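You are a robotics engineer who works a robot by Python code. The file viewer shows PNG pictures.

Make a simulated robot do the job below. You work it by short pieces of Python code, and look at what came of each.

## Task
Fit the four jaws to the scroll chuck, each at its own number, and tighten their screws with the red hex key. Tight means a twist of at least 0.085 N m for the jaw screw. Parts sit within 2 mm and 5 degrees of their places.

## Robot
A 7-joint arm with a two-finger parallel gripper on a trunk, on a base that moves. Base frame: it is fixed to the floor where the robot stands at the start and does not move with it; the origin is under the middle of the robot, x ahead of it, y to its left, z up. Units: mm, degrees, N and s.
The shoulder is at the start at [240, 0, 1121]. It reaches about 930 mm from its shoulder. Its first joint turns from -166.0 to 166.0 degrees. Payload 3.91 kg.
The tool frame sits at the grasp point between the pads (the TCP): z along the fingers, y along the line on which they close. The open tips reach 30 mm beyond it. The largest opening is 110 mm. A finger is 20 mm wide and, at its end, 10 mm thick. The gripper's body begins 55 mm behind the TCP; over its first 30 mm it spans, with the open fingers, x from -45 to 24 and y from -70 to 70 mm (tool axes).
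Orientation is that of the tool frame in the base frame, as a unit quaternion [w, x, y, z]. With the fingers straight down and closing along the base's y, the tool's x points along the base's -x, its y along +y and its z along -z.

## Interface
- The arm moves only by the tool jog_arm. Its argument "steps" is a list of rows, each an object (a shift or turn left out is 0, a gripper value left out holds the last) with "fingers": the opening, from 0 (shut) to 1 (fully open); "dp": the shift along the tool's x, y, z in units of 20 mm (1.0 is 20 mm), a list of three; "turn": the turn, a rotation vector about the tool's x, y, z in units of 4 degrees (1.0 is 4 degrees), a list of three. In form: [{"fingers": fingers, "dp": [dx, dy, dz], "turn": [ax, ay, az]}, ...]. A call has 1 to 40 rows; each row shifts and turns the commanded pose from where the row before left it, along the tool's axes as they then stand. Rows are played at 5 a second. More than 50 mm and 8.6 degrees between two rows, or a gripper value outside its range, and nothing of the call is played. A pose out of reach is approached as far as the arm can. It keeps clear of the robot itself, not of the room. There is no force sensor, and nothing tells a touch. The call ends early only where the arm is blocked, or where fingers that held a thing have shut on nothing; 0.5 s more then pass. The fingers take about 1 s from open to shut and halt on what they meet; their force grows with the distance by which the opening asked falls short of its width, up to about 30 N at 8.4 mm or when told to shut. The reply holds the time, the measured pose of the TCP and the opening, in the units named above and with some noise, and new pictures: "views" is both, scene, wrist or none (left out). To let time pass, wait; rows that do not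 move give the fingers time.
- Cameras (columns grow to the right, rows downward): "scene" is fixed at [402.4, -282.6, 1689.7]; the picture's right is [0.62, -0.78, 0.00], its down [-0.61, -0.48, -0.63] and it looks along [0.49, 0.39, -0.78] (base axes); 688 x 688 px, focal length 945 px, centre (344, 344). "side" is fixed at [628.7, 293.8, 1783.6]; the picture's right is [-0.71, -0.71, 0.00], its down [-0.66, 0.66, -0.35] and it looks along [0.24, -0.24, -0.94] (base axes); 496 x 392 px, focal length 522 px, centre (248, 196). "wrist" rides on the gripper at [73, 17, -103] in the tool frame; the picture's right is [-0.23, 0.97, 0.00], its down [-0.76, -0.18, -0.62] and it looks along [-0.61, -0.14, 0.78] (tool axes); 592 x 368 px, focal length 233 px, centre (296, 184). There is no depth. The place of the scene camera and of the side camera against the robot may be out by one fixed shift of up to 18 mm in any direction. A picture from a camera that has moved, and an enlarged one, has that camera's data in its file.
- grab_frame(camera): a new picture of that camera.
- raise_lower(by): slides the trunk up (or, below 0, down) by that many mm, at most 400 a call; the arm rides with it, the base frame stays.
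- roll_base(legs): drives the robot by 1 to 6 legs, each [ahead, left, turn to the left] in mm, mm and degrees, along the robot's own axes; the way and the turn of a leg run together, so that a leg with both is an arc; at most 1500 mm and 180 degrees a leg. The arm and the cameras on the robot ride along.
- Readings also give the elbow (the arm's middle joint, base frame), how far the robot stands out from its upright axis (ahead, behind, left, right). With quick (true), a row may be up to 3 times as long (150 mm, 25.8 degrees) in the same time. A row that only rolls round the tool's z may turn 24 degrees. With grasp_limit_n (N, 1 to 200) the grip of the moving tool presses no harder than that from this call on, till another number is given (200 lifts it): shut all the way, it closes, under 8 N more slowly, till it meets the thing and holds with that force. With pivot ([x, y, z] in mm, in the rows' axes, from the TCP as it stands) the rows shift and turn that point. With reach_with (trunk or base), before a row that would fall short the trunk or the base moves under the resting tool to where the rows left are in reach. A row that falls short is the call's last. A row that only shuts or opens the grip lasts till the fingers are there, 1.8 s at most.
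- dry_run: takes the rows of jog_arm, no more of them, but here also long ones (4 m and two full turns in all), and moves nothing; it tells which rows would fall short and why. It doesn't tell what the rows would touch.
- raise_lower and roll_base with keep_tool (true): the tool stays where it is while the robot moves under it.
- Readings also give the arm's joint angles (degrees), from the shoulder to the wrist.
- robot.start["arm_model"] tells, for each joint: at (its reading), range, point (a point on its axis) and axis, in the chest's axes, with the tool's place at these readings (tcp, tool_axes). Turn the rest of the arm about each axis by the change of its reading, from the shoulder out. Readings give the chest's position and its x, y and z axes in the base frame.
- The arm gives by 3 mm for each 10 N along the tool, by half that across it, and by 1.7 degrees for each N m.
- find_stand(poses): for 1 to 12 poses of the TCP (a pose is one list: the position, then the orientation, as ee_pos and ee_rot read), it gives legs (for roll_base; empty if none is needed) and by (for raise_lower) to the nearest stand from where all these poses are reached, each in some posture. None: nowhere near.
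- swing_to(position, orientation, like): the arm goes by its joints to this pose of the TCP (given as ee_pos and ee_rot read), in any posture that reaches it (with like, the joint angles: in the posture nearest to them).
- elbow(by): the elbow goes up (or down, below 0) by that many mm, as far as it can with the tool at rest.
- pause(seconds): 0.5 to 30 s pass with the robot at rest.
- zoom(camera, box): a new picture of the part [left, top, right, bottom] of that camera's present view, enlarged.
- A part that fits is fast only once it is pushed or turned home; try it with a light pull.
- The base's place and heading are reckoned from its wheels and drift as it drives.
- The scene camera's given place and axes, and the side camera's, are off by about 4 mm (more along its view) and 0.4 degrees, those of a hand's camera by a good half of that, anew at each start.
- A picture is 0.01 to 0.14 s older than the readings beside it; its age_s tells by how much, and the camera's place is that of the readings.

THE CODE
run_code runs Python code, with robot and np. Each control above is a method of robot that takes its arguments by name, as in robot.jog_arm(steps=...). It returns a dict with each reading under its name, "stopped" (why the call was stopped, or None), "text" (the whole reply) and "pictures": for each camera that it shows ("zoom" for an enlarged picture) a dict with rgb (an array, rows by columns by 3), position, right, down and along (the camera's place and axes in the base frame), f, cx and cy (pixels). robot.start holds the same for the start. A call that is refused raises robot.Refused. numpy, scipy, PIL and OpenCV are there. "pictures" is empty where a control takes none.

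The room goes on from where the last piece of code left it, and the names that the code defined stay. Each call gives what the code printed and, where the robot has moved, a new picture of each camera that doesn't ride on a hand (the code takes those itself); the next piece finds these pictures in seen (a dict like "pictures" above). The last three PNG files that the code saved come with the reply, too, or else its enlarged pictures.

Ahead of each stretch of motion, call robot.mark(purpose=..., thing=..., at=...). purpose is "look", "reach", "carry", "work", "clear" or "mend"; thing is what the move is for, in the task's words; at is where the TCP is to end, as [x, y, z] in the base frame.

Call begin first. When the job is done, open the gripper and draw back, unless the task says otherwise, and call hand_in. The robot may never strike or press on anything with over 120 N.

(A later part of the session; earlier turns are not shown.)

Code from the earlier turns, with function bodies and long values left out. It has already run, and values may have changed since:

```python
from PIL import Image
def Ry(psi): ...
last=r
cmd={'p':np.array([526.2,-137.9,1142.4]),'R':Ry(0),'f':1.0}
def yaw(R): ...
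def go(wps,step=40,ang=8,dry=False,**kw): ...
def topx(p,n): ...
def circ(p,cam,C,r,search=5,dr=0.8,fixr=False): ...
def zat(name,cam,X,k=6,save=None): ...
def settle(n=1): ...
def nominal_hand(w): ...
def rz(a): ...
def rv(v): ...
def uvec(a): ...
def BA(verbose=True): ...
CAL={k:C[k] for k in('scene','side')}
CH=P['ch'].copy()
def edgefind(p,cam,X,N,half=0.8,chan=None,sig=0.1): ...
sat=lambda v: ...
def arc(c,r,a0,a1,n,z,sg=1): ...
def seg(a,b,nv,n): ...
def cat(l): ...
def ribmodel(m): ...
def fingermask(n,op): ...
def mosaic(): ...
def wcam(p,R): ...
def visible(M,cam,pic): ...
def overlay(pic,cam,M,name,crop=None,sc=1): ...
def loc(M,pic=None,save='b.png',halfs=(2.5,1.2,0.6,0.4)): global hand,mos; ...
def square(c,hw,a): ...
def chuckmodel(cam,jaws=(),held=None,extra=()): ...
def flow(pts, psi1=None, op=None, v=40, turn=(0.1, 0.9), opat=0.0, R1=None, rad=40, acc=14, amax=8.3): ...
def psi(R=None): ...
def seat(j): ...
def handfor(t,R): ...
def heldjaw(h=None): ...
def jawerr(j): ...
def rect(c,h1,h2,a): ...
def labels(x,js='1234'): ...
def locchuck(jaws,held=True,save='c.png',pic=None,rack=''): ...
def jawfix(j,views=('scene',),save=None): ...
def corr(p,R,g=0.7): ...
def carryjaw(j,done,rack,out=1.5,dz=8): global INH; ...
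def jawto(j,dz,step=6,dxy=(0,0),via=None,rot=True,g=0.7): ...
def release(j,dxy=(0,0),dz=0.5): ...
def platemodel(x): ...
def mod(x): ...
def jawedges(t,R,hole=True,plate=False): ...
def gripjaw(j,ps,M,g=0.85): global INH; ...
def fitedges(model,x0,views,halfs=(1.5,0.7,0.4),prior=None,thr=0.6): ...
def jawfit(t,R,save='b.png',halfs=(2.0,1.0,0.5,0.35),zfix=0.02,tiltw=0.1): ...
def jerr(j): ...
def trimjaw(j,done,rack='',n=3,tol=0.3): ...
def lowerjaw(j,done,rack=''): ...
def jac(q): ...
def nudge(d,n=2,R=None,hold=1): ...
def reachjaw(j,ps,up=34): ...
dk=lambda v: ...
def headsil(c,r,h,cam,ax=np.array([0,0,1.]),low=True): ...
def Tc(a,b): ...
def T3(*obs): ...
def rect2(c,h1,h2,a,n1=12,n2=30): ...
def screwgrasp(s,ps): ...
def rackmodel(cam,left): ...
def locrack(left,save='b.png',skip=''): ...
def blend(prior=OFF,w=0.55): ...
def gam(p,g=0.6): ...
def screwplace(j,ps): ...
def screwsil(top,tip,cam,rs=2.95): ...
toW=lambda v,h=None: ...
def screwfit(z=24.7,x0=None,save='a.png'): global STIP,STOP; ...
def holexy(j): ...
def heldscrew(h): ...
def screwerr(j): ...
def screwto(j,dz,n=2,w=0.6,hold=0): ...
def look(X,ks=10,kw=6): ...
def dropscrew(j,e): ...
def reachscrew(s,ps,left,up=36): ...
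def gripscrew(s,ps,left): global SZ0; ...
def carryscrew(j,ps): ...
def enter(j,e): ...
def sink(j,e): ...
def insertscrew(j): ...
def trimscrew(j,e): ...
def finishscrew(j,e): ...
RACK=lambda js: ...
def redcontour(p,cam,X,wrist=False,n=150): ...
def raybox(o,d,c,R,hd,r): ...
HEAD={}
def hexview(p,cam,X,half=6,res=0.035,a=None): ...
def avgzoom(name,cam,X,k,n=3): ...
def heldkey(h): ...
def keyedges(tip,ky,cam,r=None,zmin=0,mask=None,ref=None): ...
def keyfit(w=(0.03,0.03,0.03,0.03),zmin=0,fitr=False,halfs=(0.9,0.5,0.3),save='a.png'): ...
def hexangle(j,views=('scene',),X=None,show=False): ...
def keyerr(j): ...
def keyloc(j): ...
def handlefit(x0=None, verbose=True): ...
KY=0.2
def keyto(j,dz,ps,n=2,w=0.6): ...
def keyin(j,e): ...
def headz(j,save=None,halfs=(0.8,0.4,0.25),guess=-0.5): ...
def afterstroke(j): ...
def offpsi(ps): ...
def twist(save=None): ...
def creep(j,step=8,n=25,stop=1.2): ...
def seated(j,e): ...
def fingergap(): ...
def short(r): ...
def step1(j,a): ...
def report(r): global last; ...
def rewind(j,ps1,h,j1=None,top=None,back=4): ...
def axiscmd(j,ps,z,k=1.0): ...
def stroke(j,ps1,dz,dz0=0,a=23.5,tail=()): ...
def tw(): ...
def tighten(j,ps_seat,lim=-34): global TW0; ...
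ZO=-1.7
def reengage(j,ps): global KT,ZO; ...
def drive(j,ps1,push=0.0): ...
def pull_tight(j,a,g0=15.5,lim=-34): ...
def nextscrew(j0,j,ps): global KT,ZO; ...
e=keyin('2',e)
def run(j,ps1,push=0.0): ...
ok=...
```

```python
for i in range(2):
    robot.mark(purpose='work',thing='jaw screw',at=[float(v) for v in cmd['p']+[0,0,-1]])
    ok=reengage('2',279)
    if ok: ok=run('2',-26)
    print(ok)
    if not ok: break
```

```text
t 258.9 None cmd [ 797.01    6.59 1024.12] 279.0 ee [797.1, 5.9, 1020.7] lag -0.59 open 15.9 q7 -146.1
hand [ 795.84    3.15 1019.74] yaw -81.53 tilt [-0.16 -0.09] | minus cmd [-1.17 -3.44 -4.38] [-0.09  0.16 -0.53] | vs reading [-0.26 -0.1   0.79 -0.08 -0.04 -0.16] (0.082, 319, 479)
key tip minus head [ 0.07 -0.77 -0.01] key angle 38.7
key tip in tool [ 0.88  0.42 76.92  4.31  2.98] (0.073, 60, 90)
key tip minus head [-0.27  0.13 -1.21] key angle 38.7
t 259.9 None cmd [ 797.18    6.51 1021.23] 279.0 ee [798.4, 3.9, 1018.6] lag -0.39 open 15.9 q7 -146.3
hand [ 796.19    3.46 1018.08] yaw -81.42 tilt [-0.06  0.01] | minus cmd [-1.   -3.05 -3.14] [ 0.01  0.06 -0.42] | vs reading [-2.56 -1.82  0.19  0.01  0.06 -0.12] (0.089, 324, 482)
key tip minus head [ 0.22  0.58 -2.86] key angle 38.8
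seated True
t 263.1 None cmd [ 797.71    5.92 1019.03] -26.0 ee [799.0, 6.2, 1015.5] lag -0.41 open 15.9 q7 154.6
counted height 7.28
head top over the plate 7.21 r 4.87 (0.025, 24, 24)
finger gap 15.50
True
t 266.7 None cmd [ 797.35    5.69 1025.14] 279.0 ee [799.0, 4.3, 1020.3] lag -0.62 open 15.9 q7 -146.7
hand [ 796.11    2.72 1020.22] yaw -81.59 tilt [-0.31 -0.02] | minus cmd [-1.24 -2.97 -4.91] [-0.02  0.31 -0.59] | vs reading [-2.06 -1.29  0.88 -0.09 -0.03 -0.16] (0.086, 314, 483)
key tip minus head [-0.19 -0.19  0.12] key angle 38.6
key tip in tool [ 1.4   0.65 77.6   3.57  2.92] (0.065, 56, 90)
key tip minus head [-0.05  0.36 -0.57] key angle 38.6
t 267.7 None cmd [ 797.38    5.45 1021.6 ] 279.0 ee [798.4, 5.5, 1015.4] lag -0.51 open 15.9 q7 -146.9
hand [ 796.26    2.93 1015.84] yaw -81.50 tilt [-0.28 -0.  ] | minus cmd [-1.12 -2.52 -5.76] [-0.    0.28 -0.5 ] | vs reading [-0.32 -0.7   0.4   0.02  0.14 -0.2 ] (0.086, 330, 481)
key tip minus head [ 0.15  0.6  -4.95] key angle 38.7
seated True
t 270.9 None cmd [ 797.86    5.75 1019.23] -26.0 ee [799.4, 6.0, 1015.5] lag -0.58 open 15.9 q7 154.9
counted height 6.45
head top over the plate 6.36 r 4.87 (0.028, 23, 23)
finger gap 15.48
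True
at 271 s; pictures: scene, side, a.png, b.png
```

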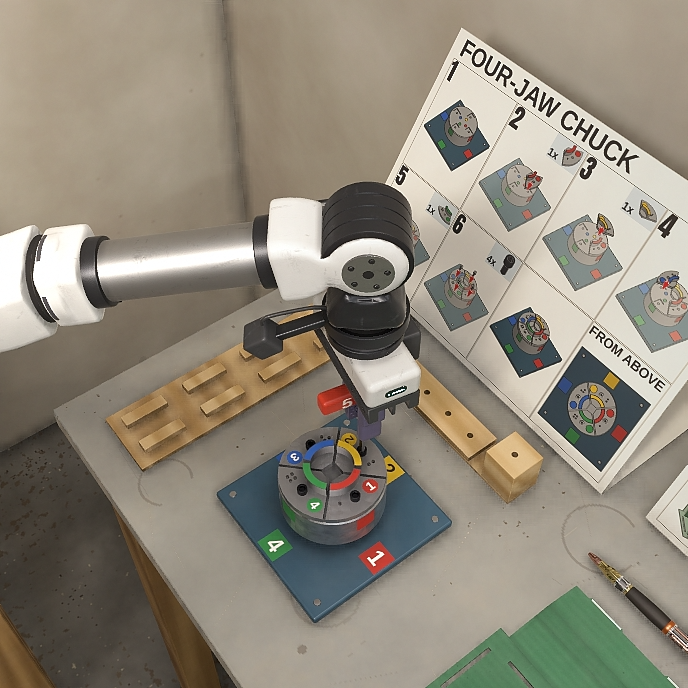

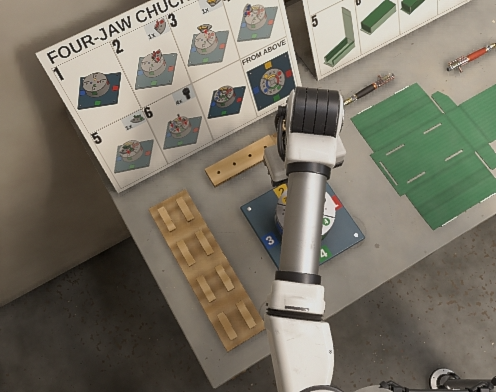

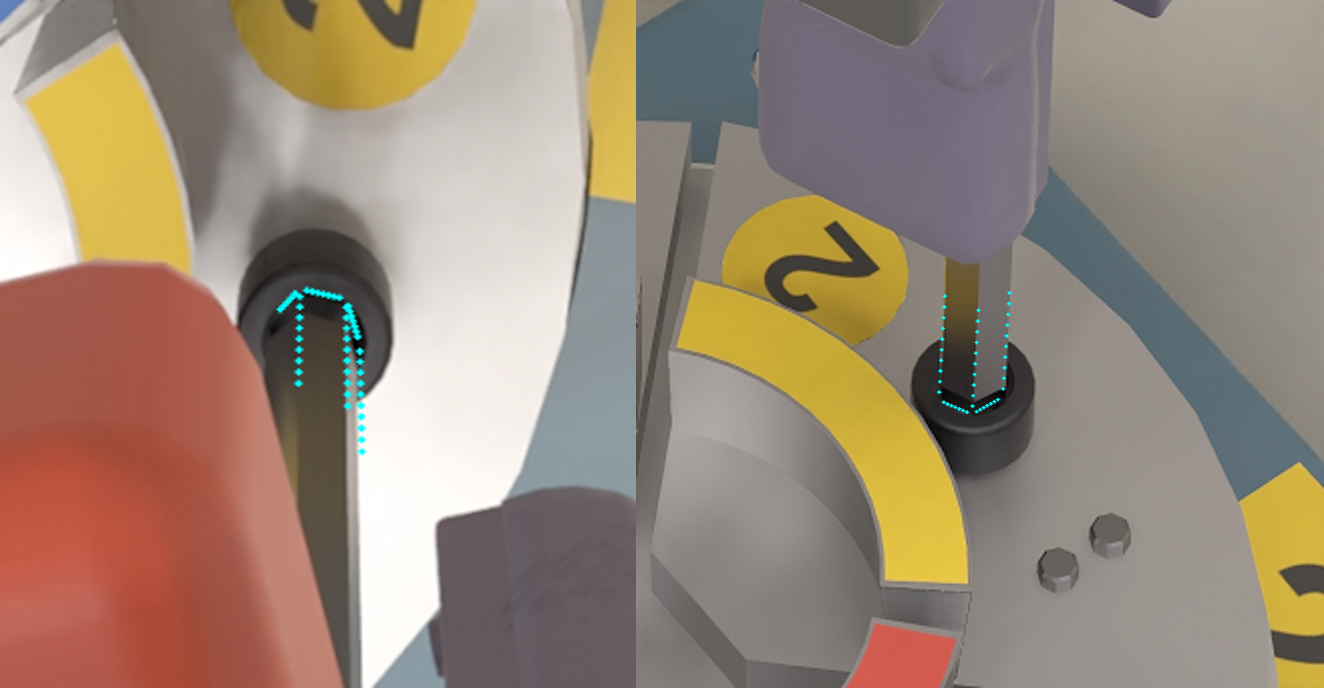

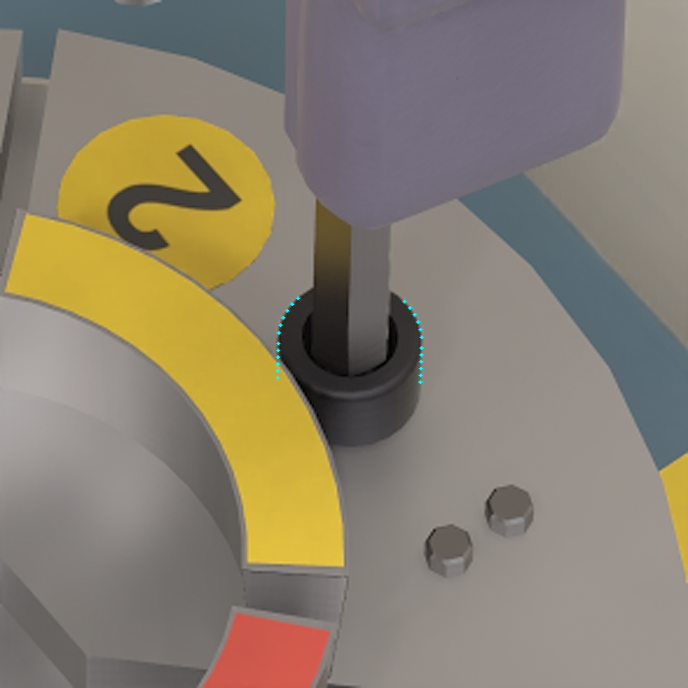

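```python
KT=np.array([0.5,0.4,75.6]);print(ZO,KY)
robot.mark(purpose='work',thing='jaw screw',at=[float(v) for v in cmd['p']+[0,0,-1]])
rewind('2',279,1.6-ZO);e=keyloc('2');ZO=0.5*ZO+0.5*(hand[0][2]-cmd['p'][2])
x=keyfit(w=(0.03,0.03,0.3,0.3),halfs=(0.9,0.5,0.3));KT=x[:3];e=keyerr('2')
```

```text
-4.321326702045428 0.2
t 274.2 None cmd [ 797.31    6.06 1024.17] 279.0 ee [798.2, 5.1, 1018.2] lag -0.51 open 15.9 q7 -146.3
hand [ 796.26    3.68 1018.54] yaw -81.47 tilt [ 0.08 -0.04] | minus cmd [-1.05 -2.38 -5.63] [-0.04 -0.08 -0.47] | vs reading [-0.72 -0.48 -0.1   0.08  0.07 -0.08] (0.084, 318, 481)
key tip minus head [0.51 0.36 0.59] key angle 38.7
key tip in tool [ 0.76 -0.2  75.12  0.14  2.93] (0.034, 87, 95)
key tip minus head [-0.12  0.53  1.07] key angle 38.7
at 274 s; pictures: scene, side, a.png
```

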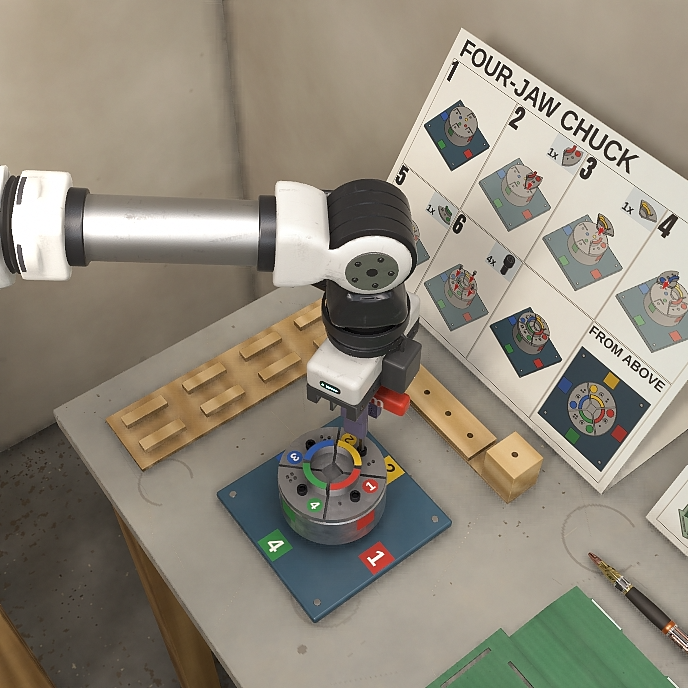

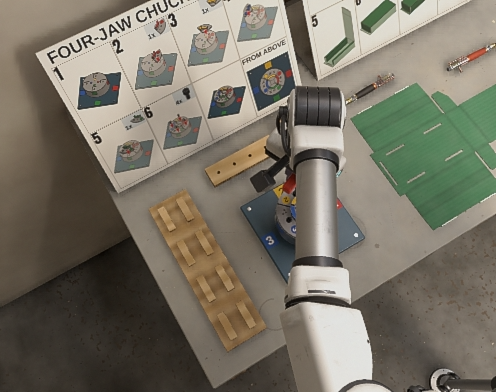

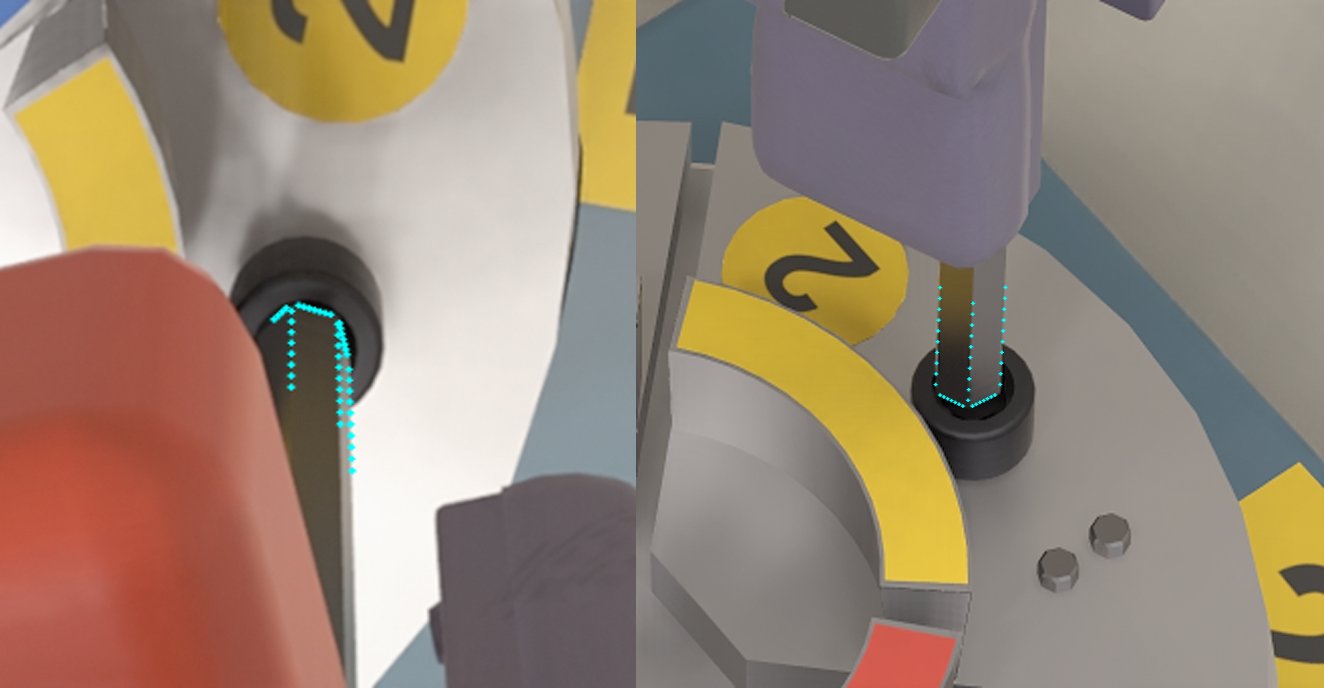

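```python
robot.mark(purpose='work',thing='jaw screw',at=[float(v) for v in cmd['p']+[0,0,-6]])
e=keyin('2',e); ok=seated('2',e); print(ok)
if ok:
    TW0=twist(); drive('2',33,0.3); HEAD['2'][2]=CH[2]+6+5.88
    headz('2','b.png',guess=-0.1); print(fingergap(), last['opening']); tw()
    e=keyloc('2')
```

```text
t 275.0 None cmd [ 797.38    5.71 1019.01] 279.0 ee [797.3, 4.7, 1015.2] lag -0.63 open 15.9 q7 -146.3
hand [ 795.97    3.06 1014.38] yaw -81.74 tilt [ 0.1  -0.11] | minus cmd [-1.42 -2.66 -4.63] [-0.11 -0.1  -0.74] | vs reading [-1.    0.23  0.59  0.05  0.01 -0.07] (0.08, 319, 481)
key tip minus head [-0.38 -0.18 -3.09] key angle 38.5
True
t 277.8 None cmd [ 797.81    6.22 1016.18] 33.0 ee [798.4, 5.4, 1012.9] lag -0.01 open 15.9 q7 95.3
head top over the plate 5.71 r 4.87 (0.024, 21, 22)
15.450000000000035 15.9
  psi 33.0 twist [-0.44 -0.18] opening 15.9 gap 15.45 lag -0.01
hand [ 796.39    4.12 1012.91] yaw 33.05 tilt [0.06 0.24] | minus cmd [-1.41 -2.1  -3.27] [ 0.24 -0.06  0.05] | vs reading [-0.9  -0.66  0.21  0.05  0.03 -0.07] (0.033, 506, 568)
key tip minus head [-0.24  0.03 -4.  ] key angle 33.3
at 278 s; pictures: scene, side, b.png
```

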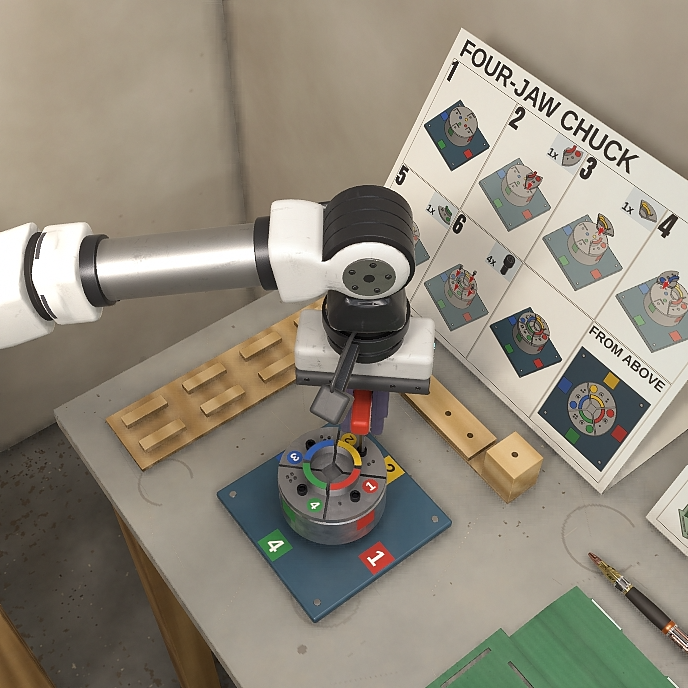

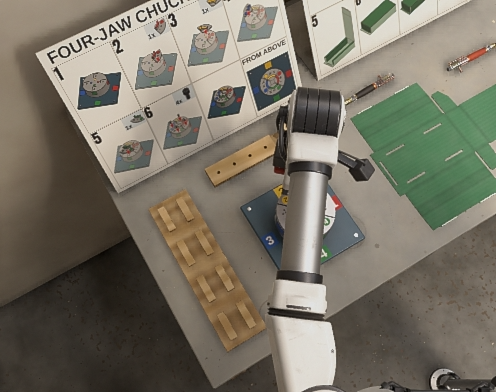

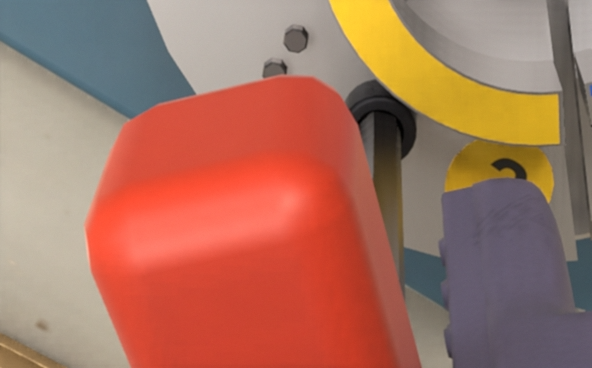

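```python
robot.mark(purpose='work',thing='jaw screw',at=[float(v) for v in cmd['p']])
pull_tight('2',21); print(fingergap(), last['opening']); e=keyloc('2')
```

```text
t 278.8 None cmd [ 797.81    6.22 1016.18] 12.0 ee [798.4, 5.3, 1012.7] lag 0.13 open 16.4 q7 116.2
  psi 12.0 twist [-2.09 -2.14] opening 16.4 gap 15.85 lag 0.13
head top over the plate 5.70 r 4.87 (0.024, 21, 22)
15.850000000000037 16.4
hand [ 796.45    3.87 1012.67] yaw 12.20 tilt [0.01 0.1 ] | minus cmd [-1.36 -2.35 -3.5 ] [ 0.1  -0.01  0.2 ] | vs reading [-1.   -1.71 -1.07  0.06  0.1  -0.08] (0.052, 519, 576)
key tip minus head [-0.42 -0.18 -4.23] key angle 12.4
at 279 s; pictures: scene, side, b.png
```

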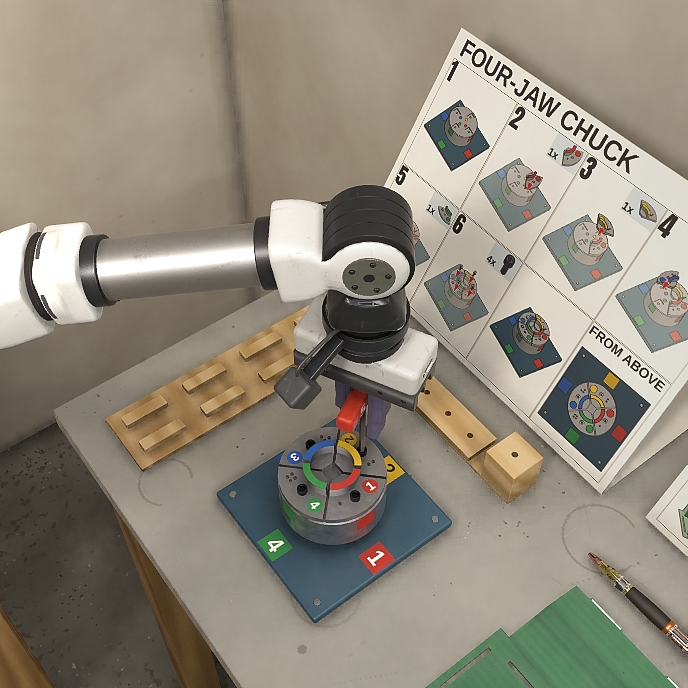

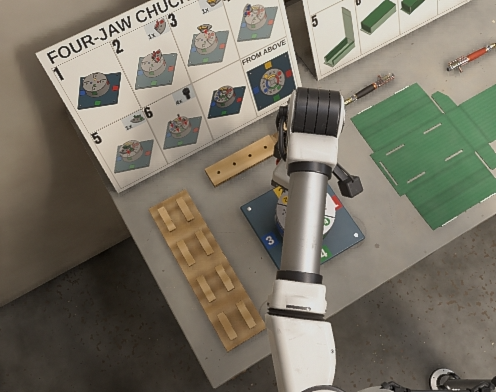

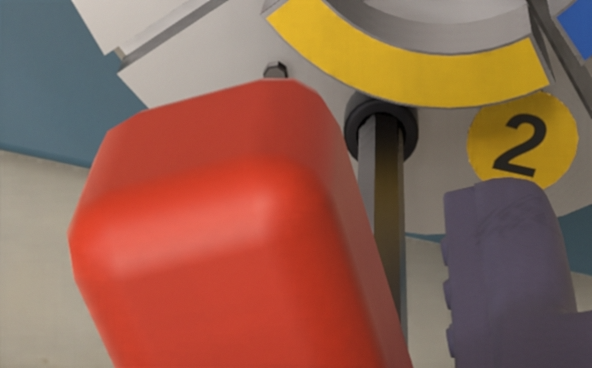

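```python
p0=cmd['p'].copy();ps0=psi()
wp=[(p0+[0,0,0.5],ps0+6.5,None),(p0+[0,0,8.5],ps0+7,None,10)]
sv=dict(cmd); print({k:v for k,v in cmd.items()})
cmd.update(p=p0+[0,0,8.5],R=Ry(ps0+7))
tgt=np.array([904.0,-103.4,993.0])
w2=flow([[p0[0],p0[1],1042],[tgt[0],tgt[1],1034],tgt],165.9,turn=(0.0,0.9),rad=30)
cmd.update(sv)
for a in w2:print(a[0],round(yaw(a[1]),1))
go(wp+w2,ang=8.5,dry=True)
```

```text
{'p': array([ 797.81,    6.22, 1016.18]), 'R': array([[-0.98, -0.21,  0.  ],
       [-0.21,  0.98,  0.  ],
       [ 0.  ,  0.  , -1.  ]]), 'f': 0.0}
[ 797.81    6.22 1027.1 ] 27.2
[ 797.81    6.22 1033.55] 35.3
[ 802.92    0.94 1039.6 ] 43.5
[ 810.89   -7.29 1040.66] 51.6
[ 818.91  -15.56 1040.41] 59.8
[ 826.92  -23.83 1039.81] 68.0
[ 834.92  -32.1  1039.2 ] 76.1
[ 842.93  -40.36 1038.6 ] 84.3
[ 850.94  -48.63 1038.  ] 92.4
[ 858.95  -56.9  1037.39] 100.6
[ 866.96  -65.17 1036.79] 108.8
[ 874.97  -73.43 1036.19] 116.9
[ 882.98  -81.7  1035.58] 125.1
[ 890.93  -89.91 1034.15] 133.3
[ 898.39  -97.6  1030.09] 141.4
[ 903.37 -102.75 1021.38] 149.6
[ 904.   -103.4  1009.94] 157.7
[ 904.   -103.4  1000.26] 165.9
[ 904.   -103.4   994.61] 165.9
[ 904.  -103.4  993. ] 165.9
22 every row is in reach
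at 279 s; pictures: scene, side
```

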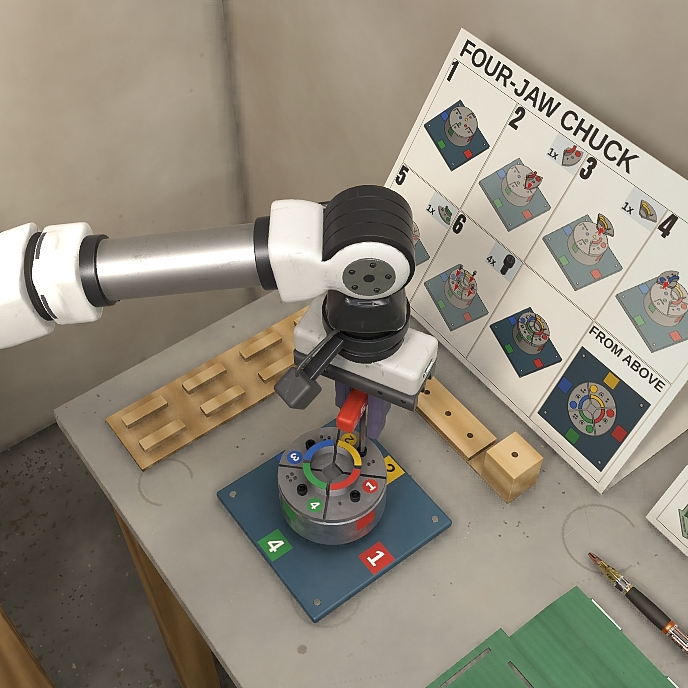

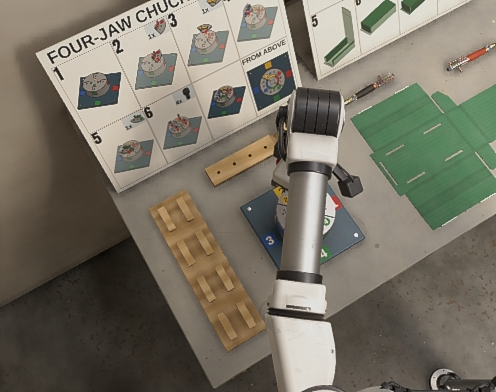

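```python
wp=[(p0+[0,0,0.5],ps0+6,None),(p0+[0,0,10.4],ps0+6.5,None,10)]
sv=dict(cmd);cmd.update(p=p0+[0,0,10.4],R=Ry(ps0+6.5))
w2=flow([[p0[0],p0[1],1043],[tgt[0],tgt[1],1034],tgt],165.9,turn=(0.045,0.95),rad=30)
cmd.update(sv)
robot.mark(purpose='carry',thing='red hex key',at=[float(v) for v in tgt])
go(wp+w2,ang=8.5)
locrack('')
HOLE=np.array([902.52,-106.15,909.5]);print(toW(KT)-HOLE)
x=keyfit(w=(0.03,0.03,0.1,0.3),halfs=(1.5,0.7,0.3));print(toW(x[:3])-HOLE)
for j in '1234':
    print(j,hexangle(j));headz(j,None,guess=-0.1);jawfix(j)
```

```text
t 283.5 None cmd [ 904.  -103.4  993. ] 165.9 ee [903.1, -105.4, 986.3] lag -0.33 open 15.6 q7 -33.1
hand [ 900.62 -107.32  985.78] yaw 165.60 tilt [0.03 0.17] | minus cmd [-3.38 -3.92 -7.22] [ 0.17 -0.03 -0.3 ] | vs reading [-1.06 -0.43  0.96 -0.07 -0.09 -0.05] (0.071, 153, 235)
[-1.08 -0.95  1.16]
key tip in tool [ 0.73 -0.29 75.55  0.15  2.92] (0.043, 66, 92)
[-1.09 -0.85  0.73]
1 (50.8, 0.66, 0.2)
head top over the plate 5.77 r 4.90 (0.022, 53, 53)
jaw 1 minus seat [-0.2   0.23  0.05] [ 0.01 -0.02  0.1 ] (0.024, 148, 153)
2 (21.7, 0.58, 0.17)
head top over the plate 5.65 r 4.89 (0.021, 22, 22)
jaw 2 minus seat [0.13 0.25 0.03] [0.   0.   0.15] (0.022, 128, 138)
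3 (52.6, 0.7, 0.23)
head top over the plate 5.64 r 4.90 (0.01, 20, 20)
jaw 3 minus seat [-0.21  0.27 -0.02] [ 0.    0.   -0.21] (0.022, 147, 149)
4 (20.8, 0.62, 0.21)
head top over the plate 5.75 r 4.89 (0.012, 53, 53)
jaw 4 minus seat [-0.21  0.34 -0.  ] [0.   0.   0.01] (0.024, 146, 150)
at 284 s; pictures: scene, side, b.png, a.png
```

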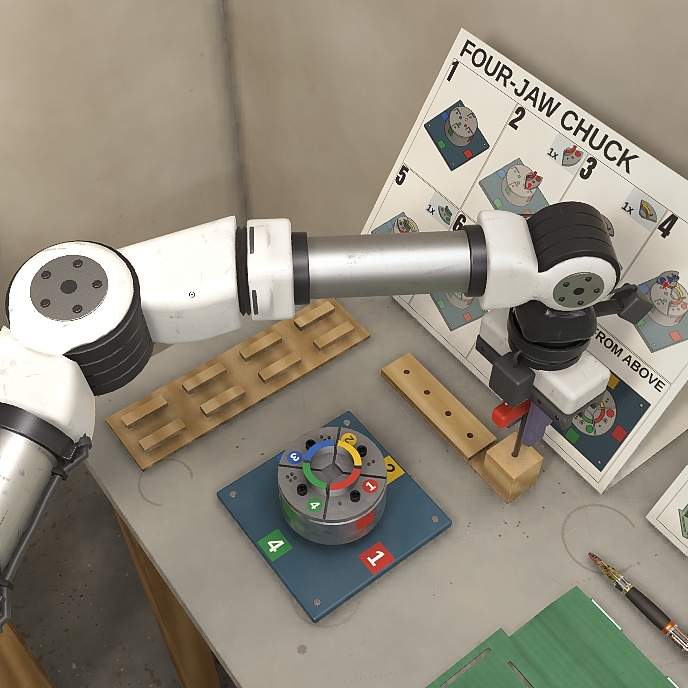

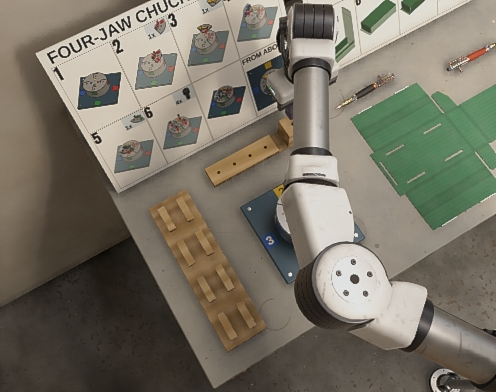

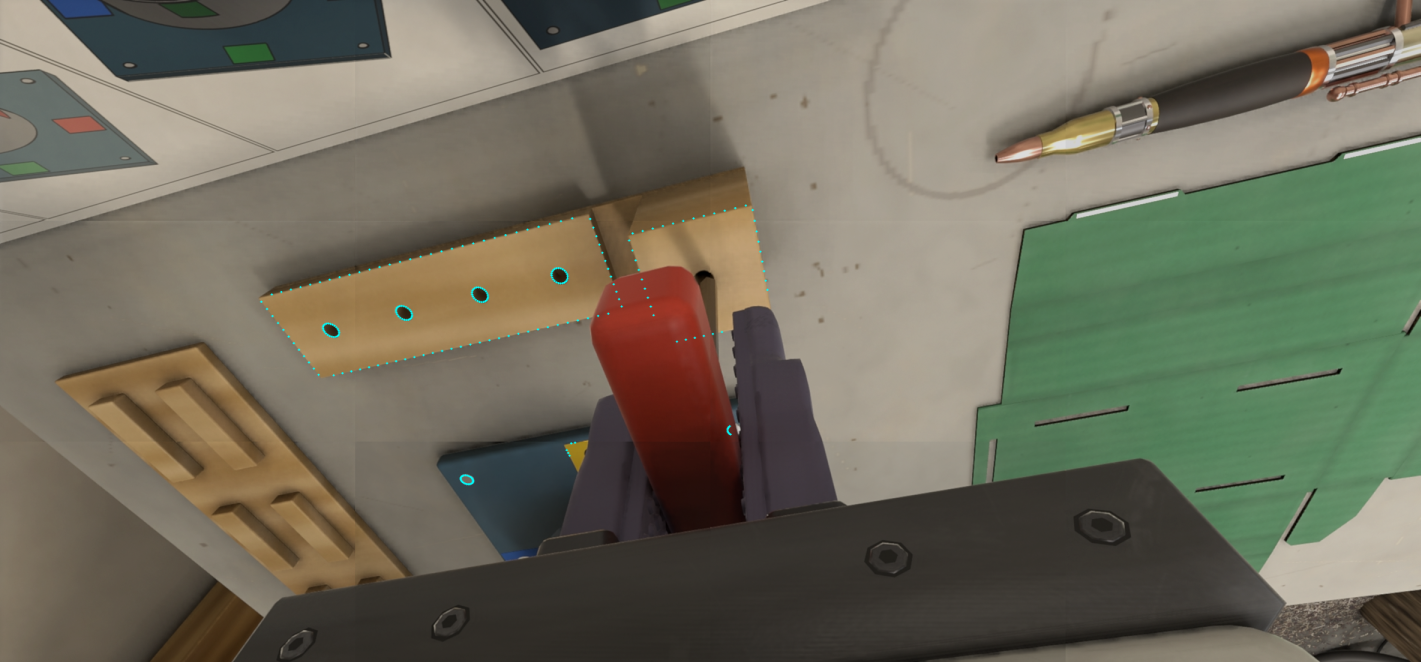

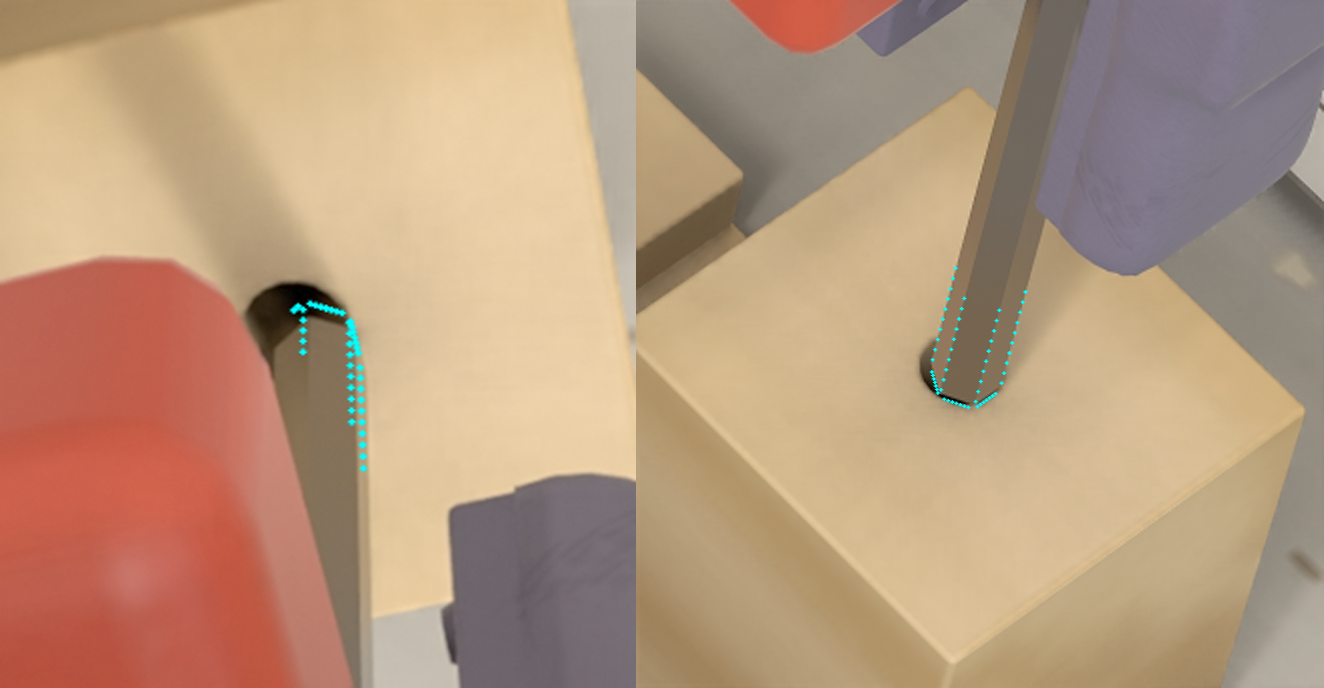

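```python
KT=np.array([0.4,-0.1,74.9])
x=keyfit(w=(0.03,0.03,0.05,0.3),halfs=(0.7,0.4,0.3));KT=x[:3];e=toW(KT)-HOLE;print(e)
```

```text
key tip in tool [ 0.26 -0.   74.33  0.25  2.91] (0.024, 90, 105)
[-1.61 -1.01  1.95]
at 284 s; pictures: a.png
```

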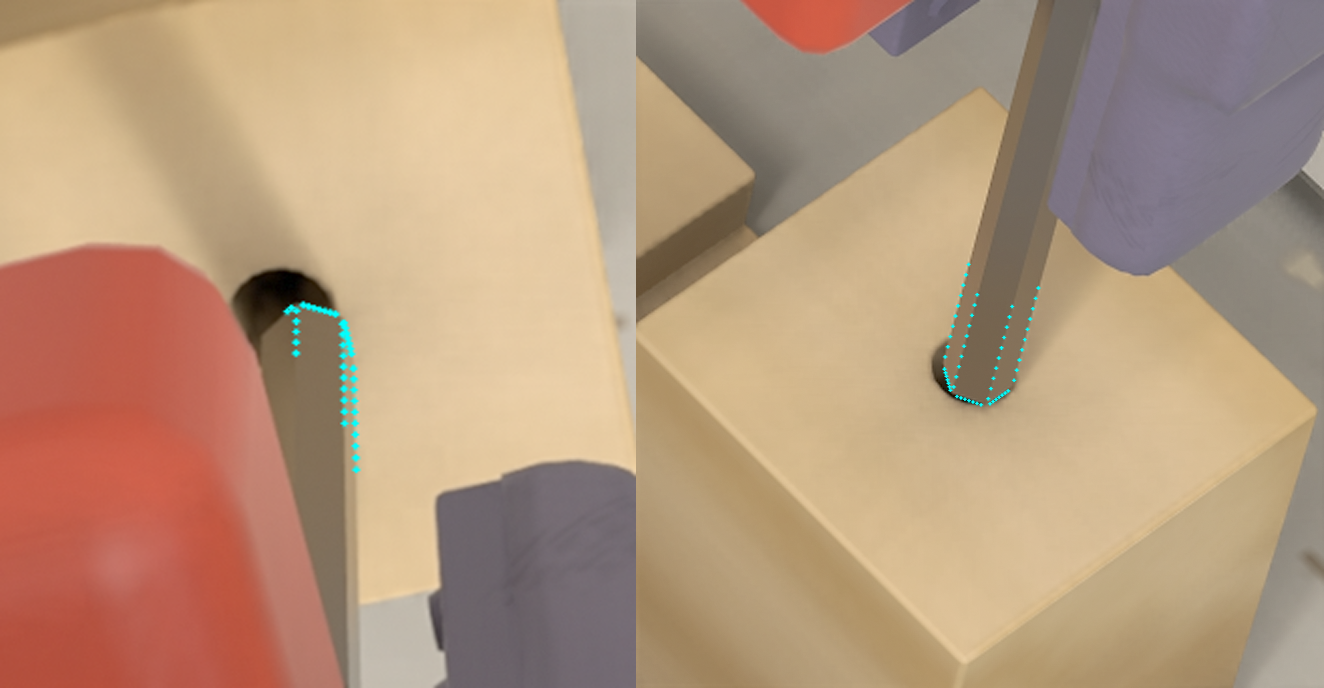

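```python
robot.mark(purpose='carry',thing='red hex key',at=[905.3,-102.6,948.0])
nudge([-0.8*e[0],-0.8*e[1],-0.8],1,hold=1)
locrack('',None);e=toW(KT)-HOLE;print(e);look(HOLE,14,8)
```

```text
t 284.0 None cmd [ 905.29 -102.59  992.2 ] 165.9 ee [905.0, -102.8, 985.0] lag -0.42 open 15.6 q7 -32.6
hand [ 902.28 -105.97  984.54] yaw 165.50 tilt [0.   0.12] | minus cmd [-3.01 -3.37 -7.66] [ 0.12 -0.   -0.4 ] | vs reading [-1.16  0.35 -0.37  0.04  0.03 -0.  ] (0.076, 160, 234)
[0.02 0.28 0.72]
at 284 s; pictures: scene, side, a.png
```

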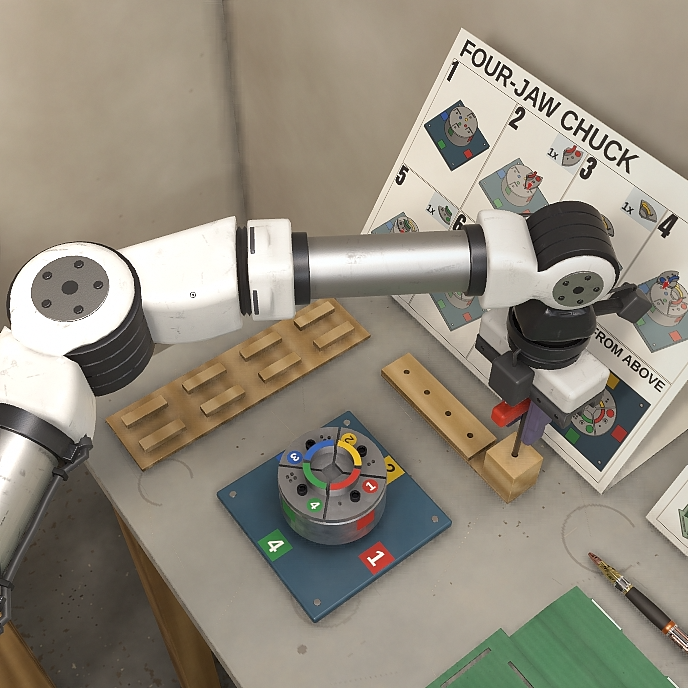

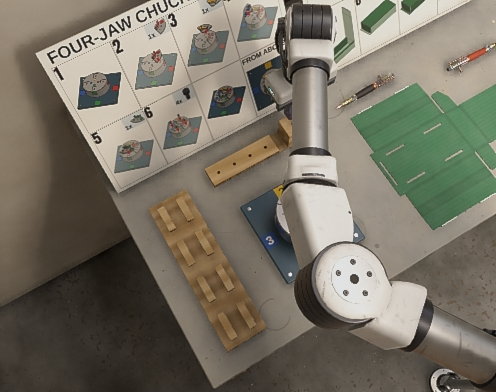

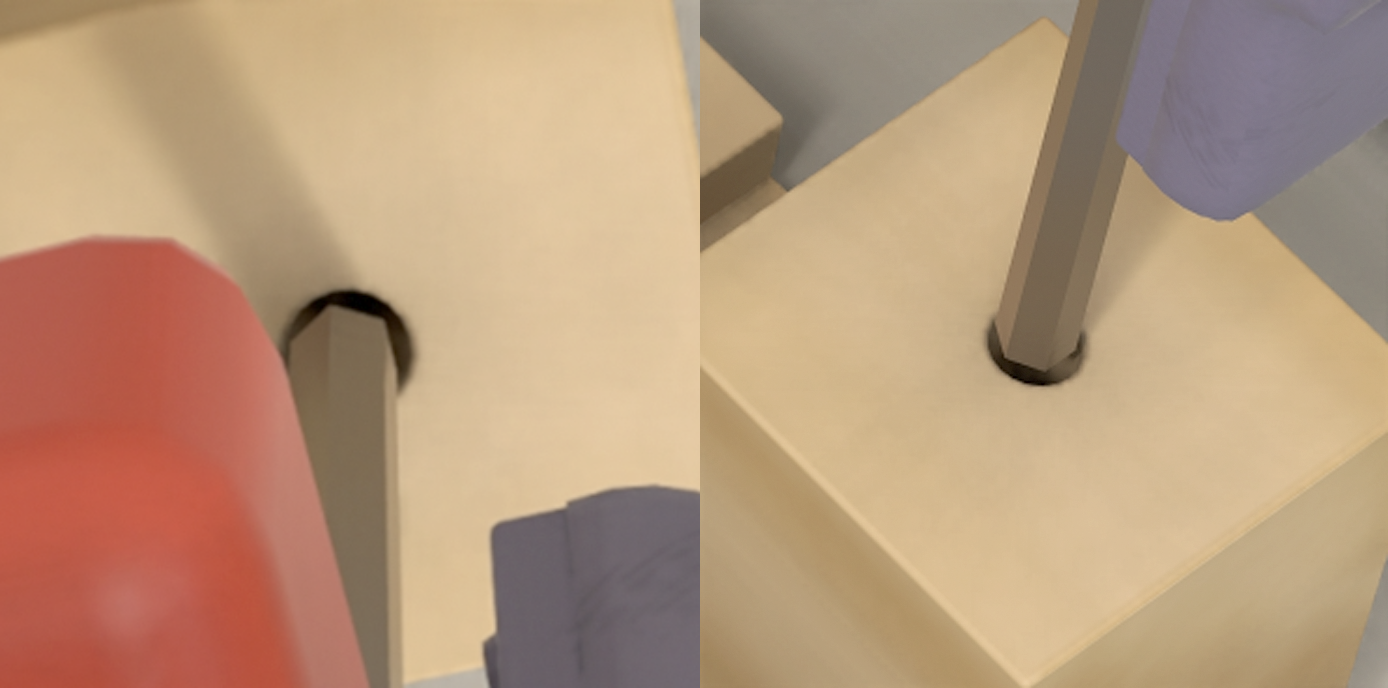

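```python
p=cmd['p'].copy();R=cmd['R']
go([(p+[0,-0.1,-1.5],R,None),(p+[0,-0.1,-5],R,None)])
locrack('',None);e=toW(KT)-HOLE;print(e)
if e[2]<-3 and np.linalg.norm(e[:2])<1.0:
    p=cmd['p'].copy();D=hand[0][2]-941.8;d=np.r_[-0.5*e[:2],0]
    go([(p+d+[0,0,-D*u],R,None) for u in (0.12,0.34,0.6,0.82,0.95,1.0)])
    locrack('',None);e=toW(KT)-HOLE;print(e)
look(HOLE+[0,0,10],6,4)
```

```text
t 284.7 None cmd [ 905.29 -102.69  987.2 ] 165.9 ee [904.5, -104.5, 980.0] lag -0.39 open 15.6 q7 -32.7
hand [ 902.44 -106.04  979.53] yaw 165.51 tilt [-0.05  0.12] | minus cmd [-2.85 -3.35 -7.67] [ 0.12  0.06 -0.39] | vs reading [-1.16 -0.96  0.21 -0.02  0.03 -0.06] (0.073, 150, 228)
[ 0.1   0.21 -4.3 ]
t 286.2 None cmd [ 905.24 -102.8   949.47] 165.9 ee [904.4, -103.4, 941.0] lag -0.52 open 15.6 q7 -33.2
hand [ 902.06 -105.82  941.9 ] yaw 165.49 tilt [-0.01  0.12] | minus cmd [-3.18 -3.02 -7.57] [ 0.12  0.01 -0.41] | vs reading [-1.44 -1.04  0.99 -0.09  0.02 -0.16] (0.068, 138, 204)
[ -0.21   0.42 -41.92]
at 286 s; pictures: scene, side, a.png
```

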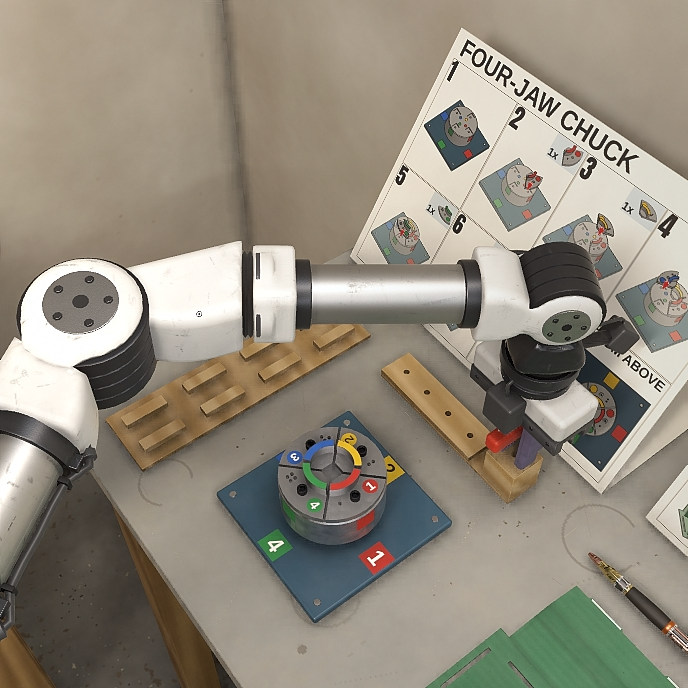

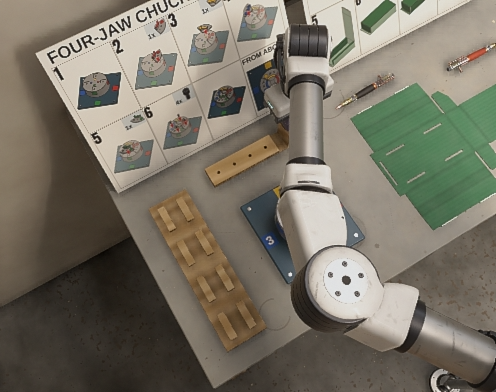

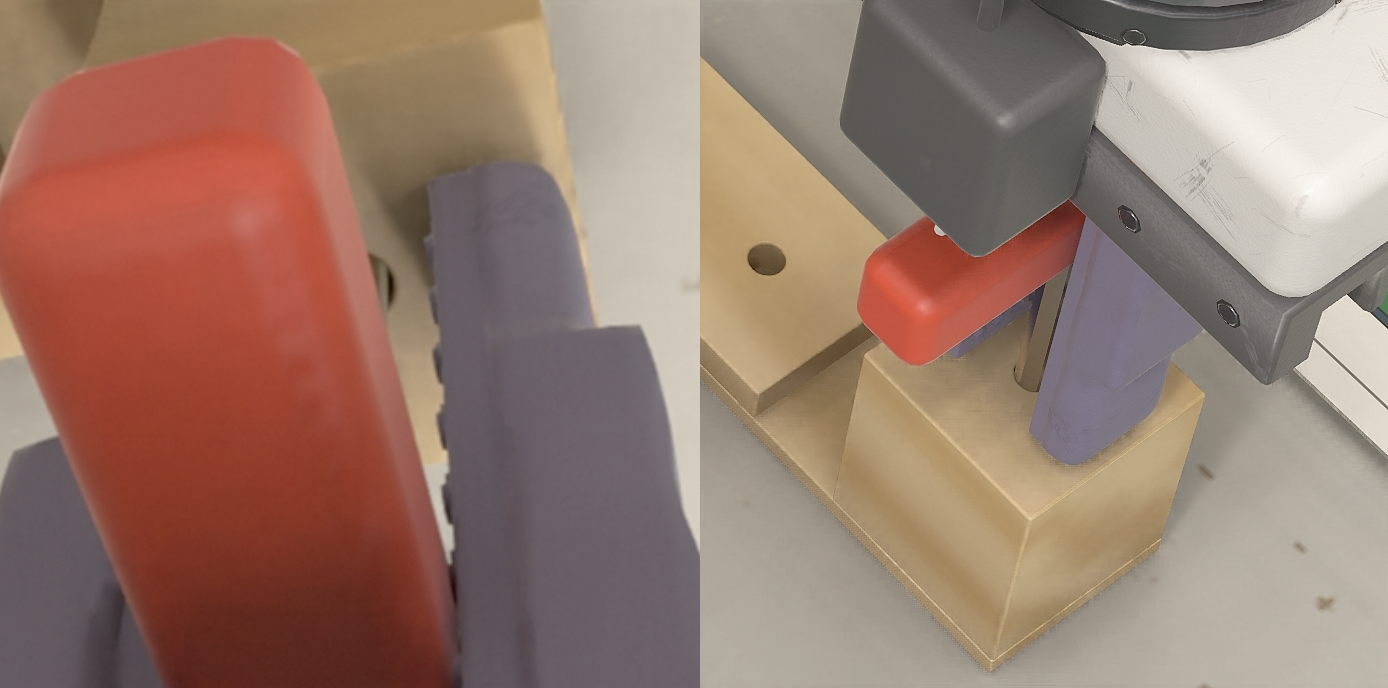

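```python
p=cmd['p'].copy();R=cmd['R'];end=[850.0,-125.0,1115.0]
robot.mark(purpose='clear',thing='red hex key',at=end)
go([(p,R,38)]+flow([p+[0,0,115],end],op=70,opat=0.4,rad=35),ang=8.5)
for j in '1234':
    print(j,hexangle(j));headz(j,None,guess=-0.1);jawfix(j)
a=zat('scene',CAL['scene'],np.r_[CH[:2],CH[2]-10],4);b=zat('scene',CAL['scene'],HOLE+[0,0,20],5)
Image.fromarray(np.hstack([a['rgb'],b['rgb']])).save('a.png')
c=robot.zoom(camera='scene',box=[535,345,655,465])['pictures']['zoom']['rgb'];Image.fromarray(c).save('b.png')
Image.fromarray(robot.grab_frame(camera='wrist')['pictures']['wrist']['rgb']).save('c.png')
```

```text
t 288.8 None cmd [ 850. -125. 1115.] 165.9 ee [851.4, -126.6, 1108.7] lag -0.37 open 69.7 q7 -39.0
1 (50.7, 0.65, 0.21)
head top over the plate 5.75 r 4.90 (0.022, 53, 53)
jaw 1 minus seat [-0.2   0.23  0.05] [ 0.01 -0.02  0.1 ] (0.023, 148, 151)
2 (21.7, 0.54, 0.17)
head top over the plate 5.68 r 4.88 (0.023, 22, 22)
jaw 2 minus seat [0.13 0.24 0.03] [0.   0.   0.15] (0.023, 128, 138)
3 (52.6, 0.67, 0.23)
head top over the plate 5.65 r 4.89 (0.018, 20, 20)
jaw 3 minus seat [-0.21  0.27 -0.02] [ 0.    0.   -0.19] (0.022, 147, 150)
4 (21.0, 0.6, 0.21)
head top over the plate 5.75 r 4.89 (0.022, 53, 53)
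jaw 4 minus seat [-0.21  0.34 -0.  ] [0. 0. 0.] (0.024, 146, 150)
at 289 s; pictures: scene, side, a.png, b.png, c.png
```

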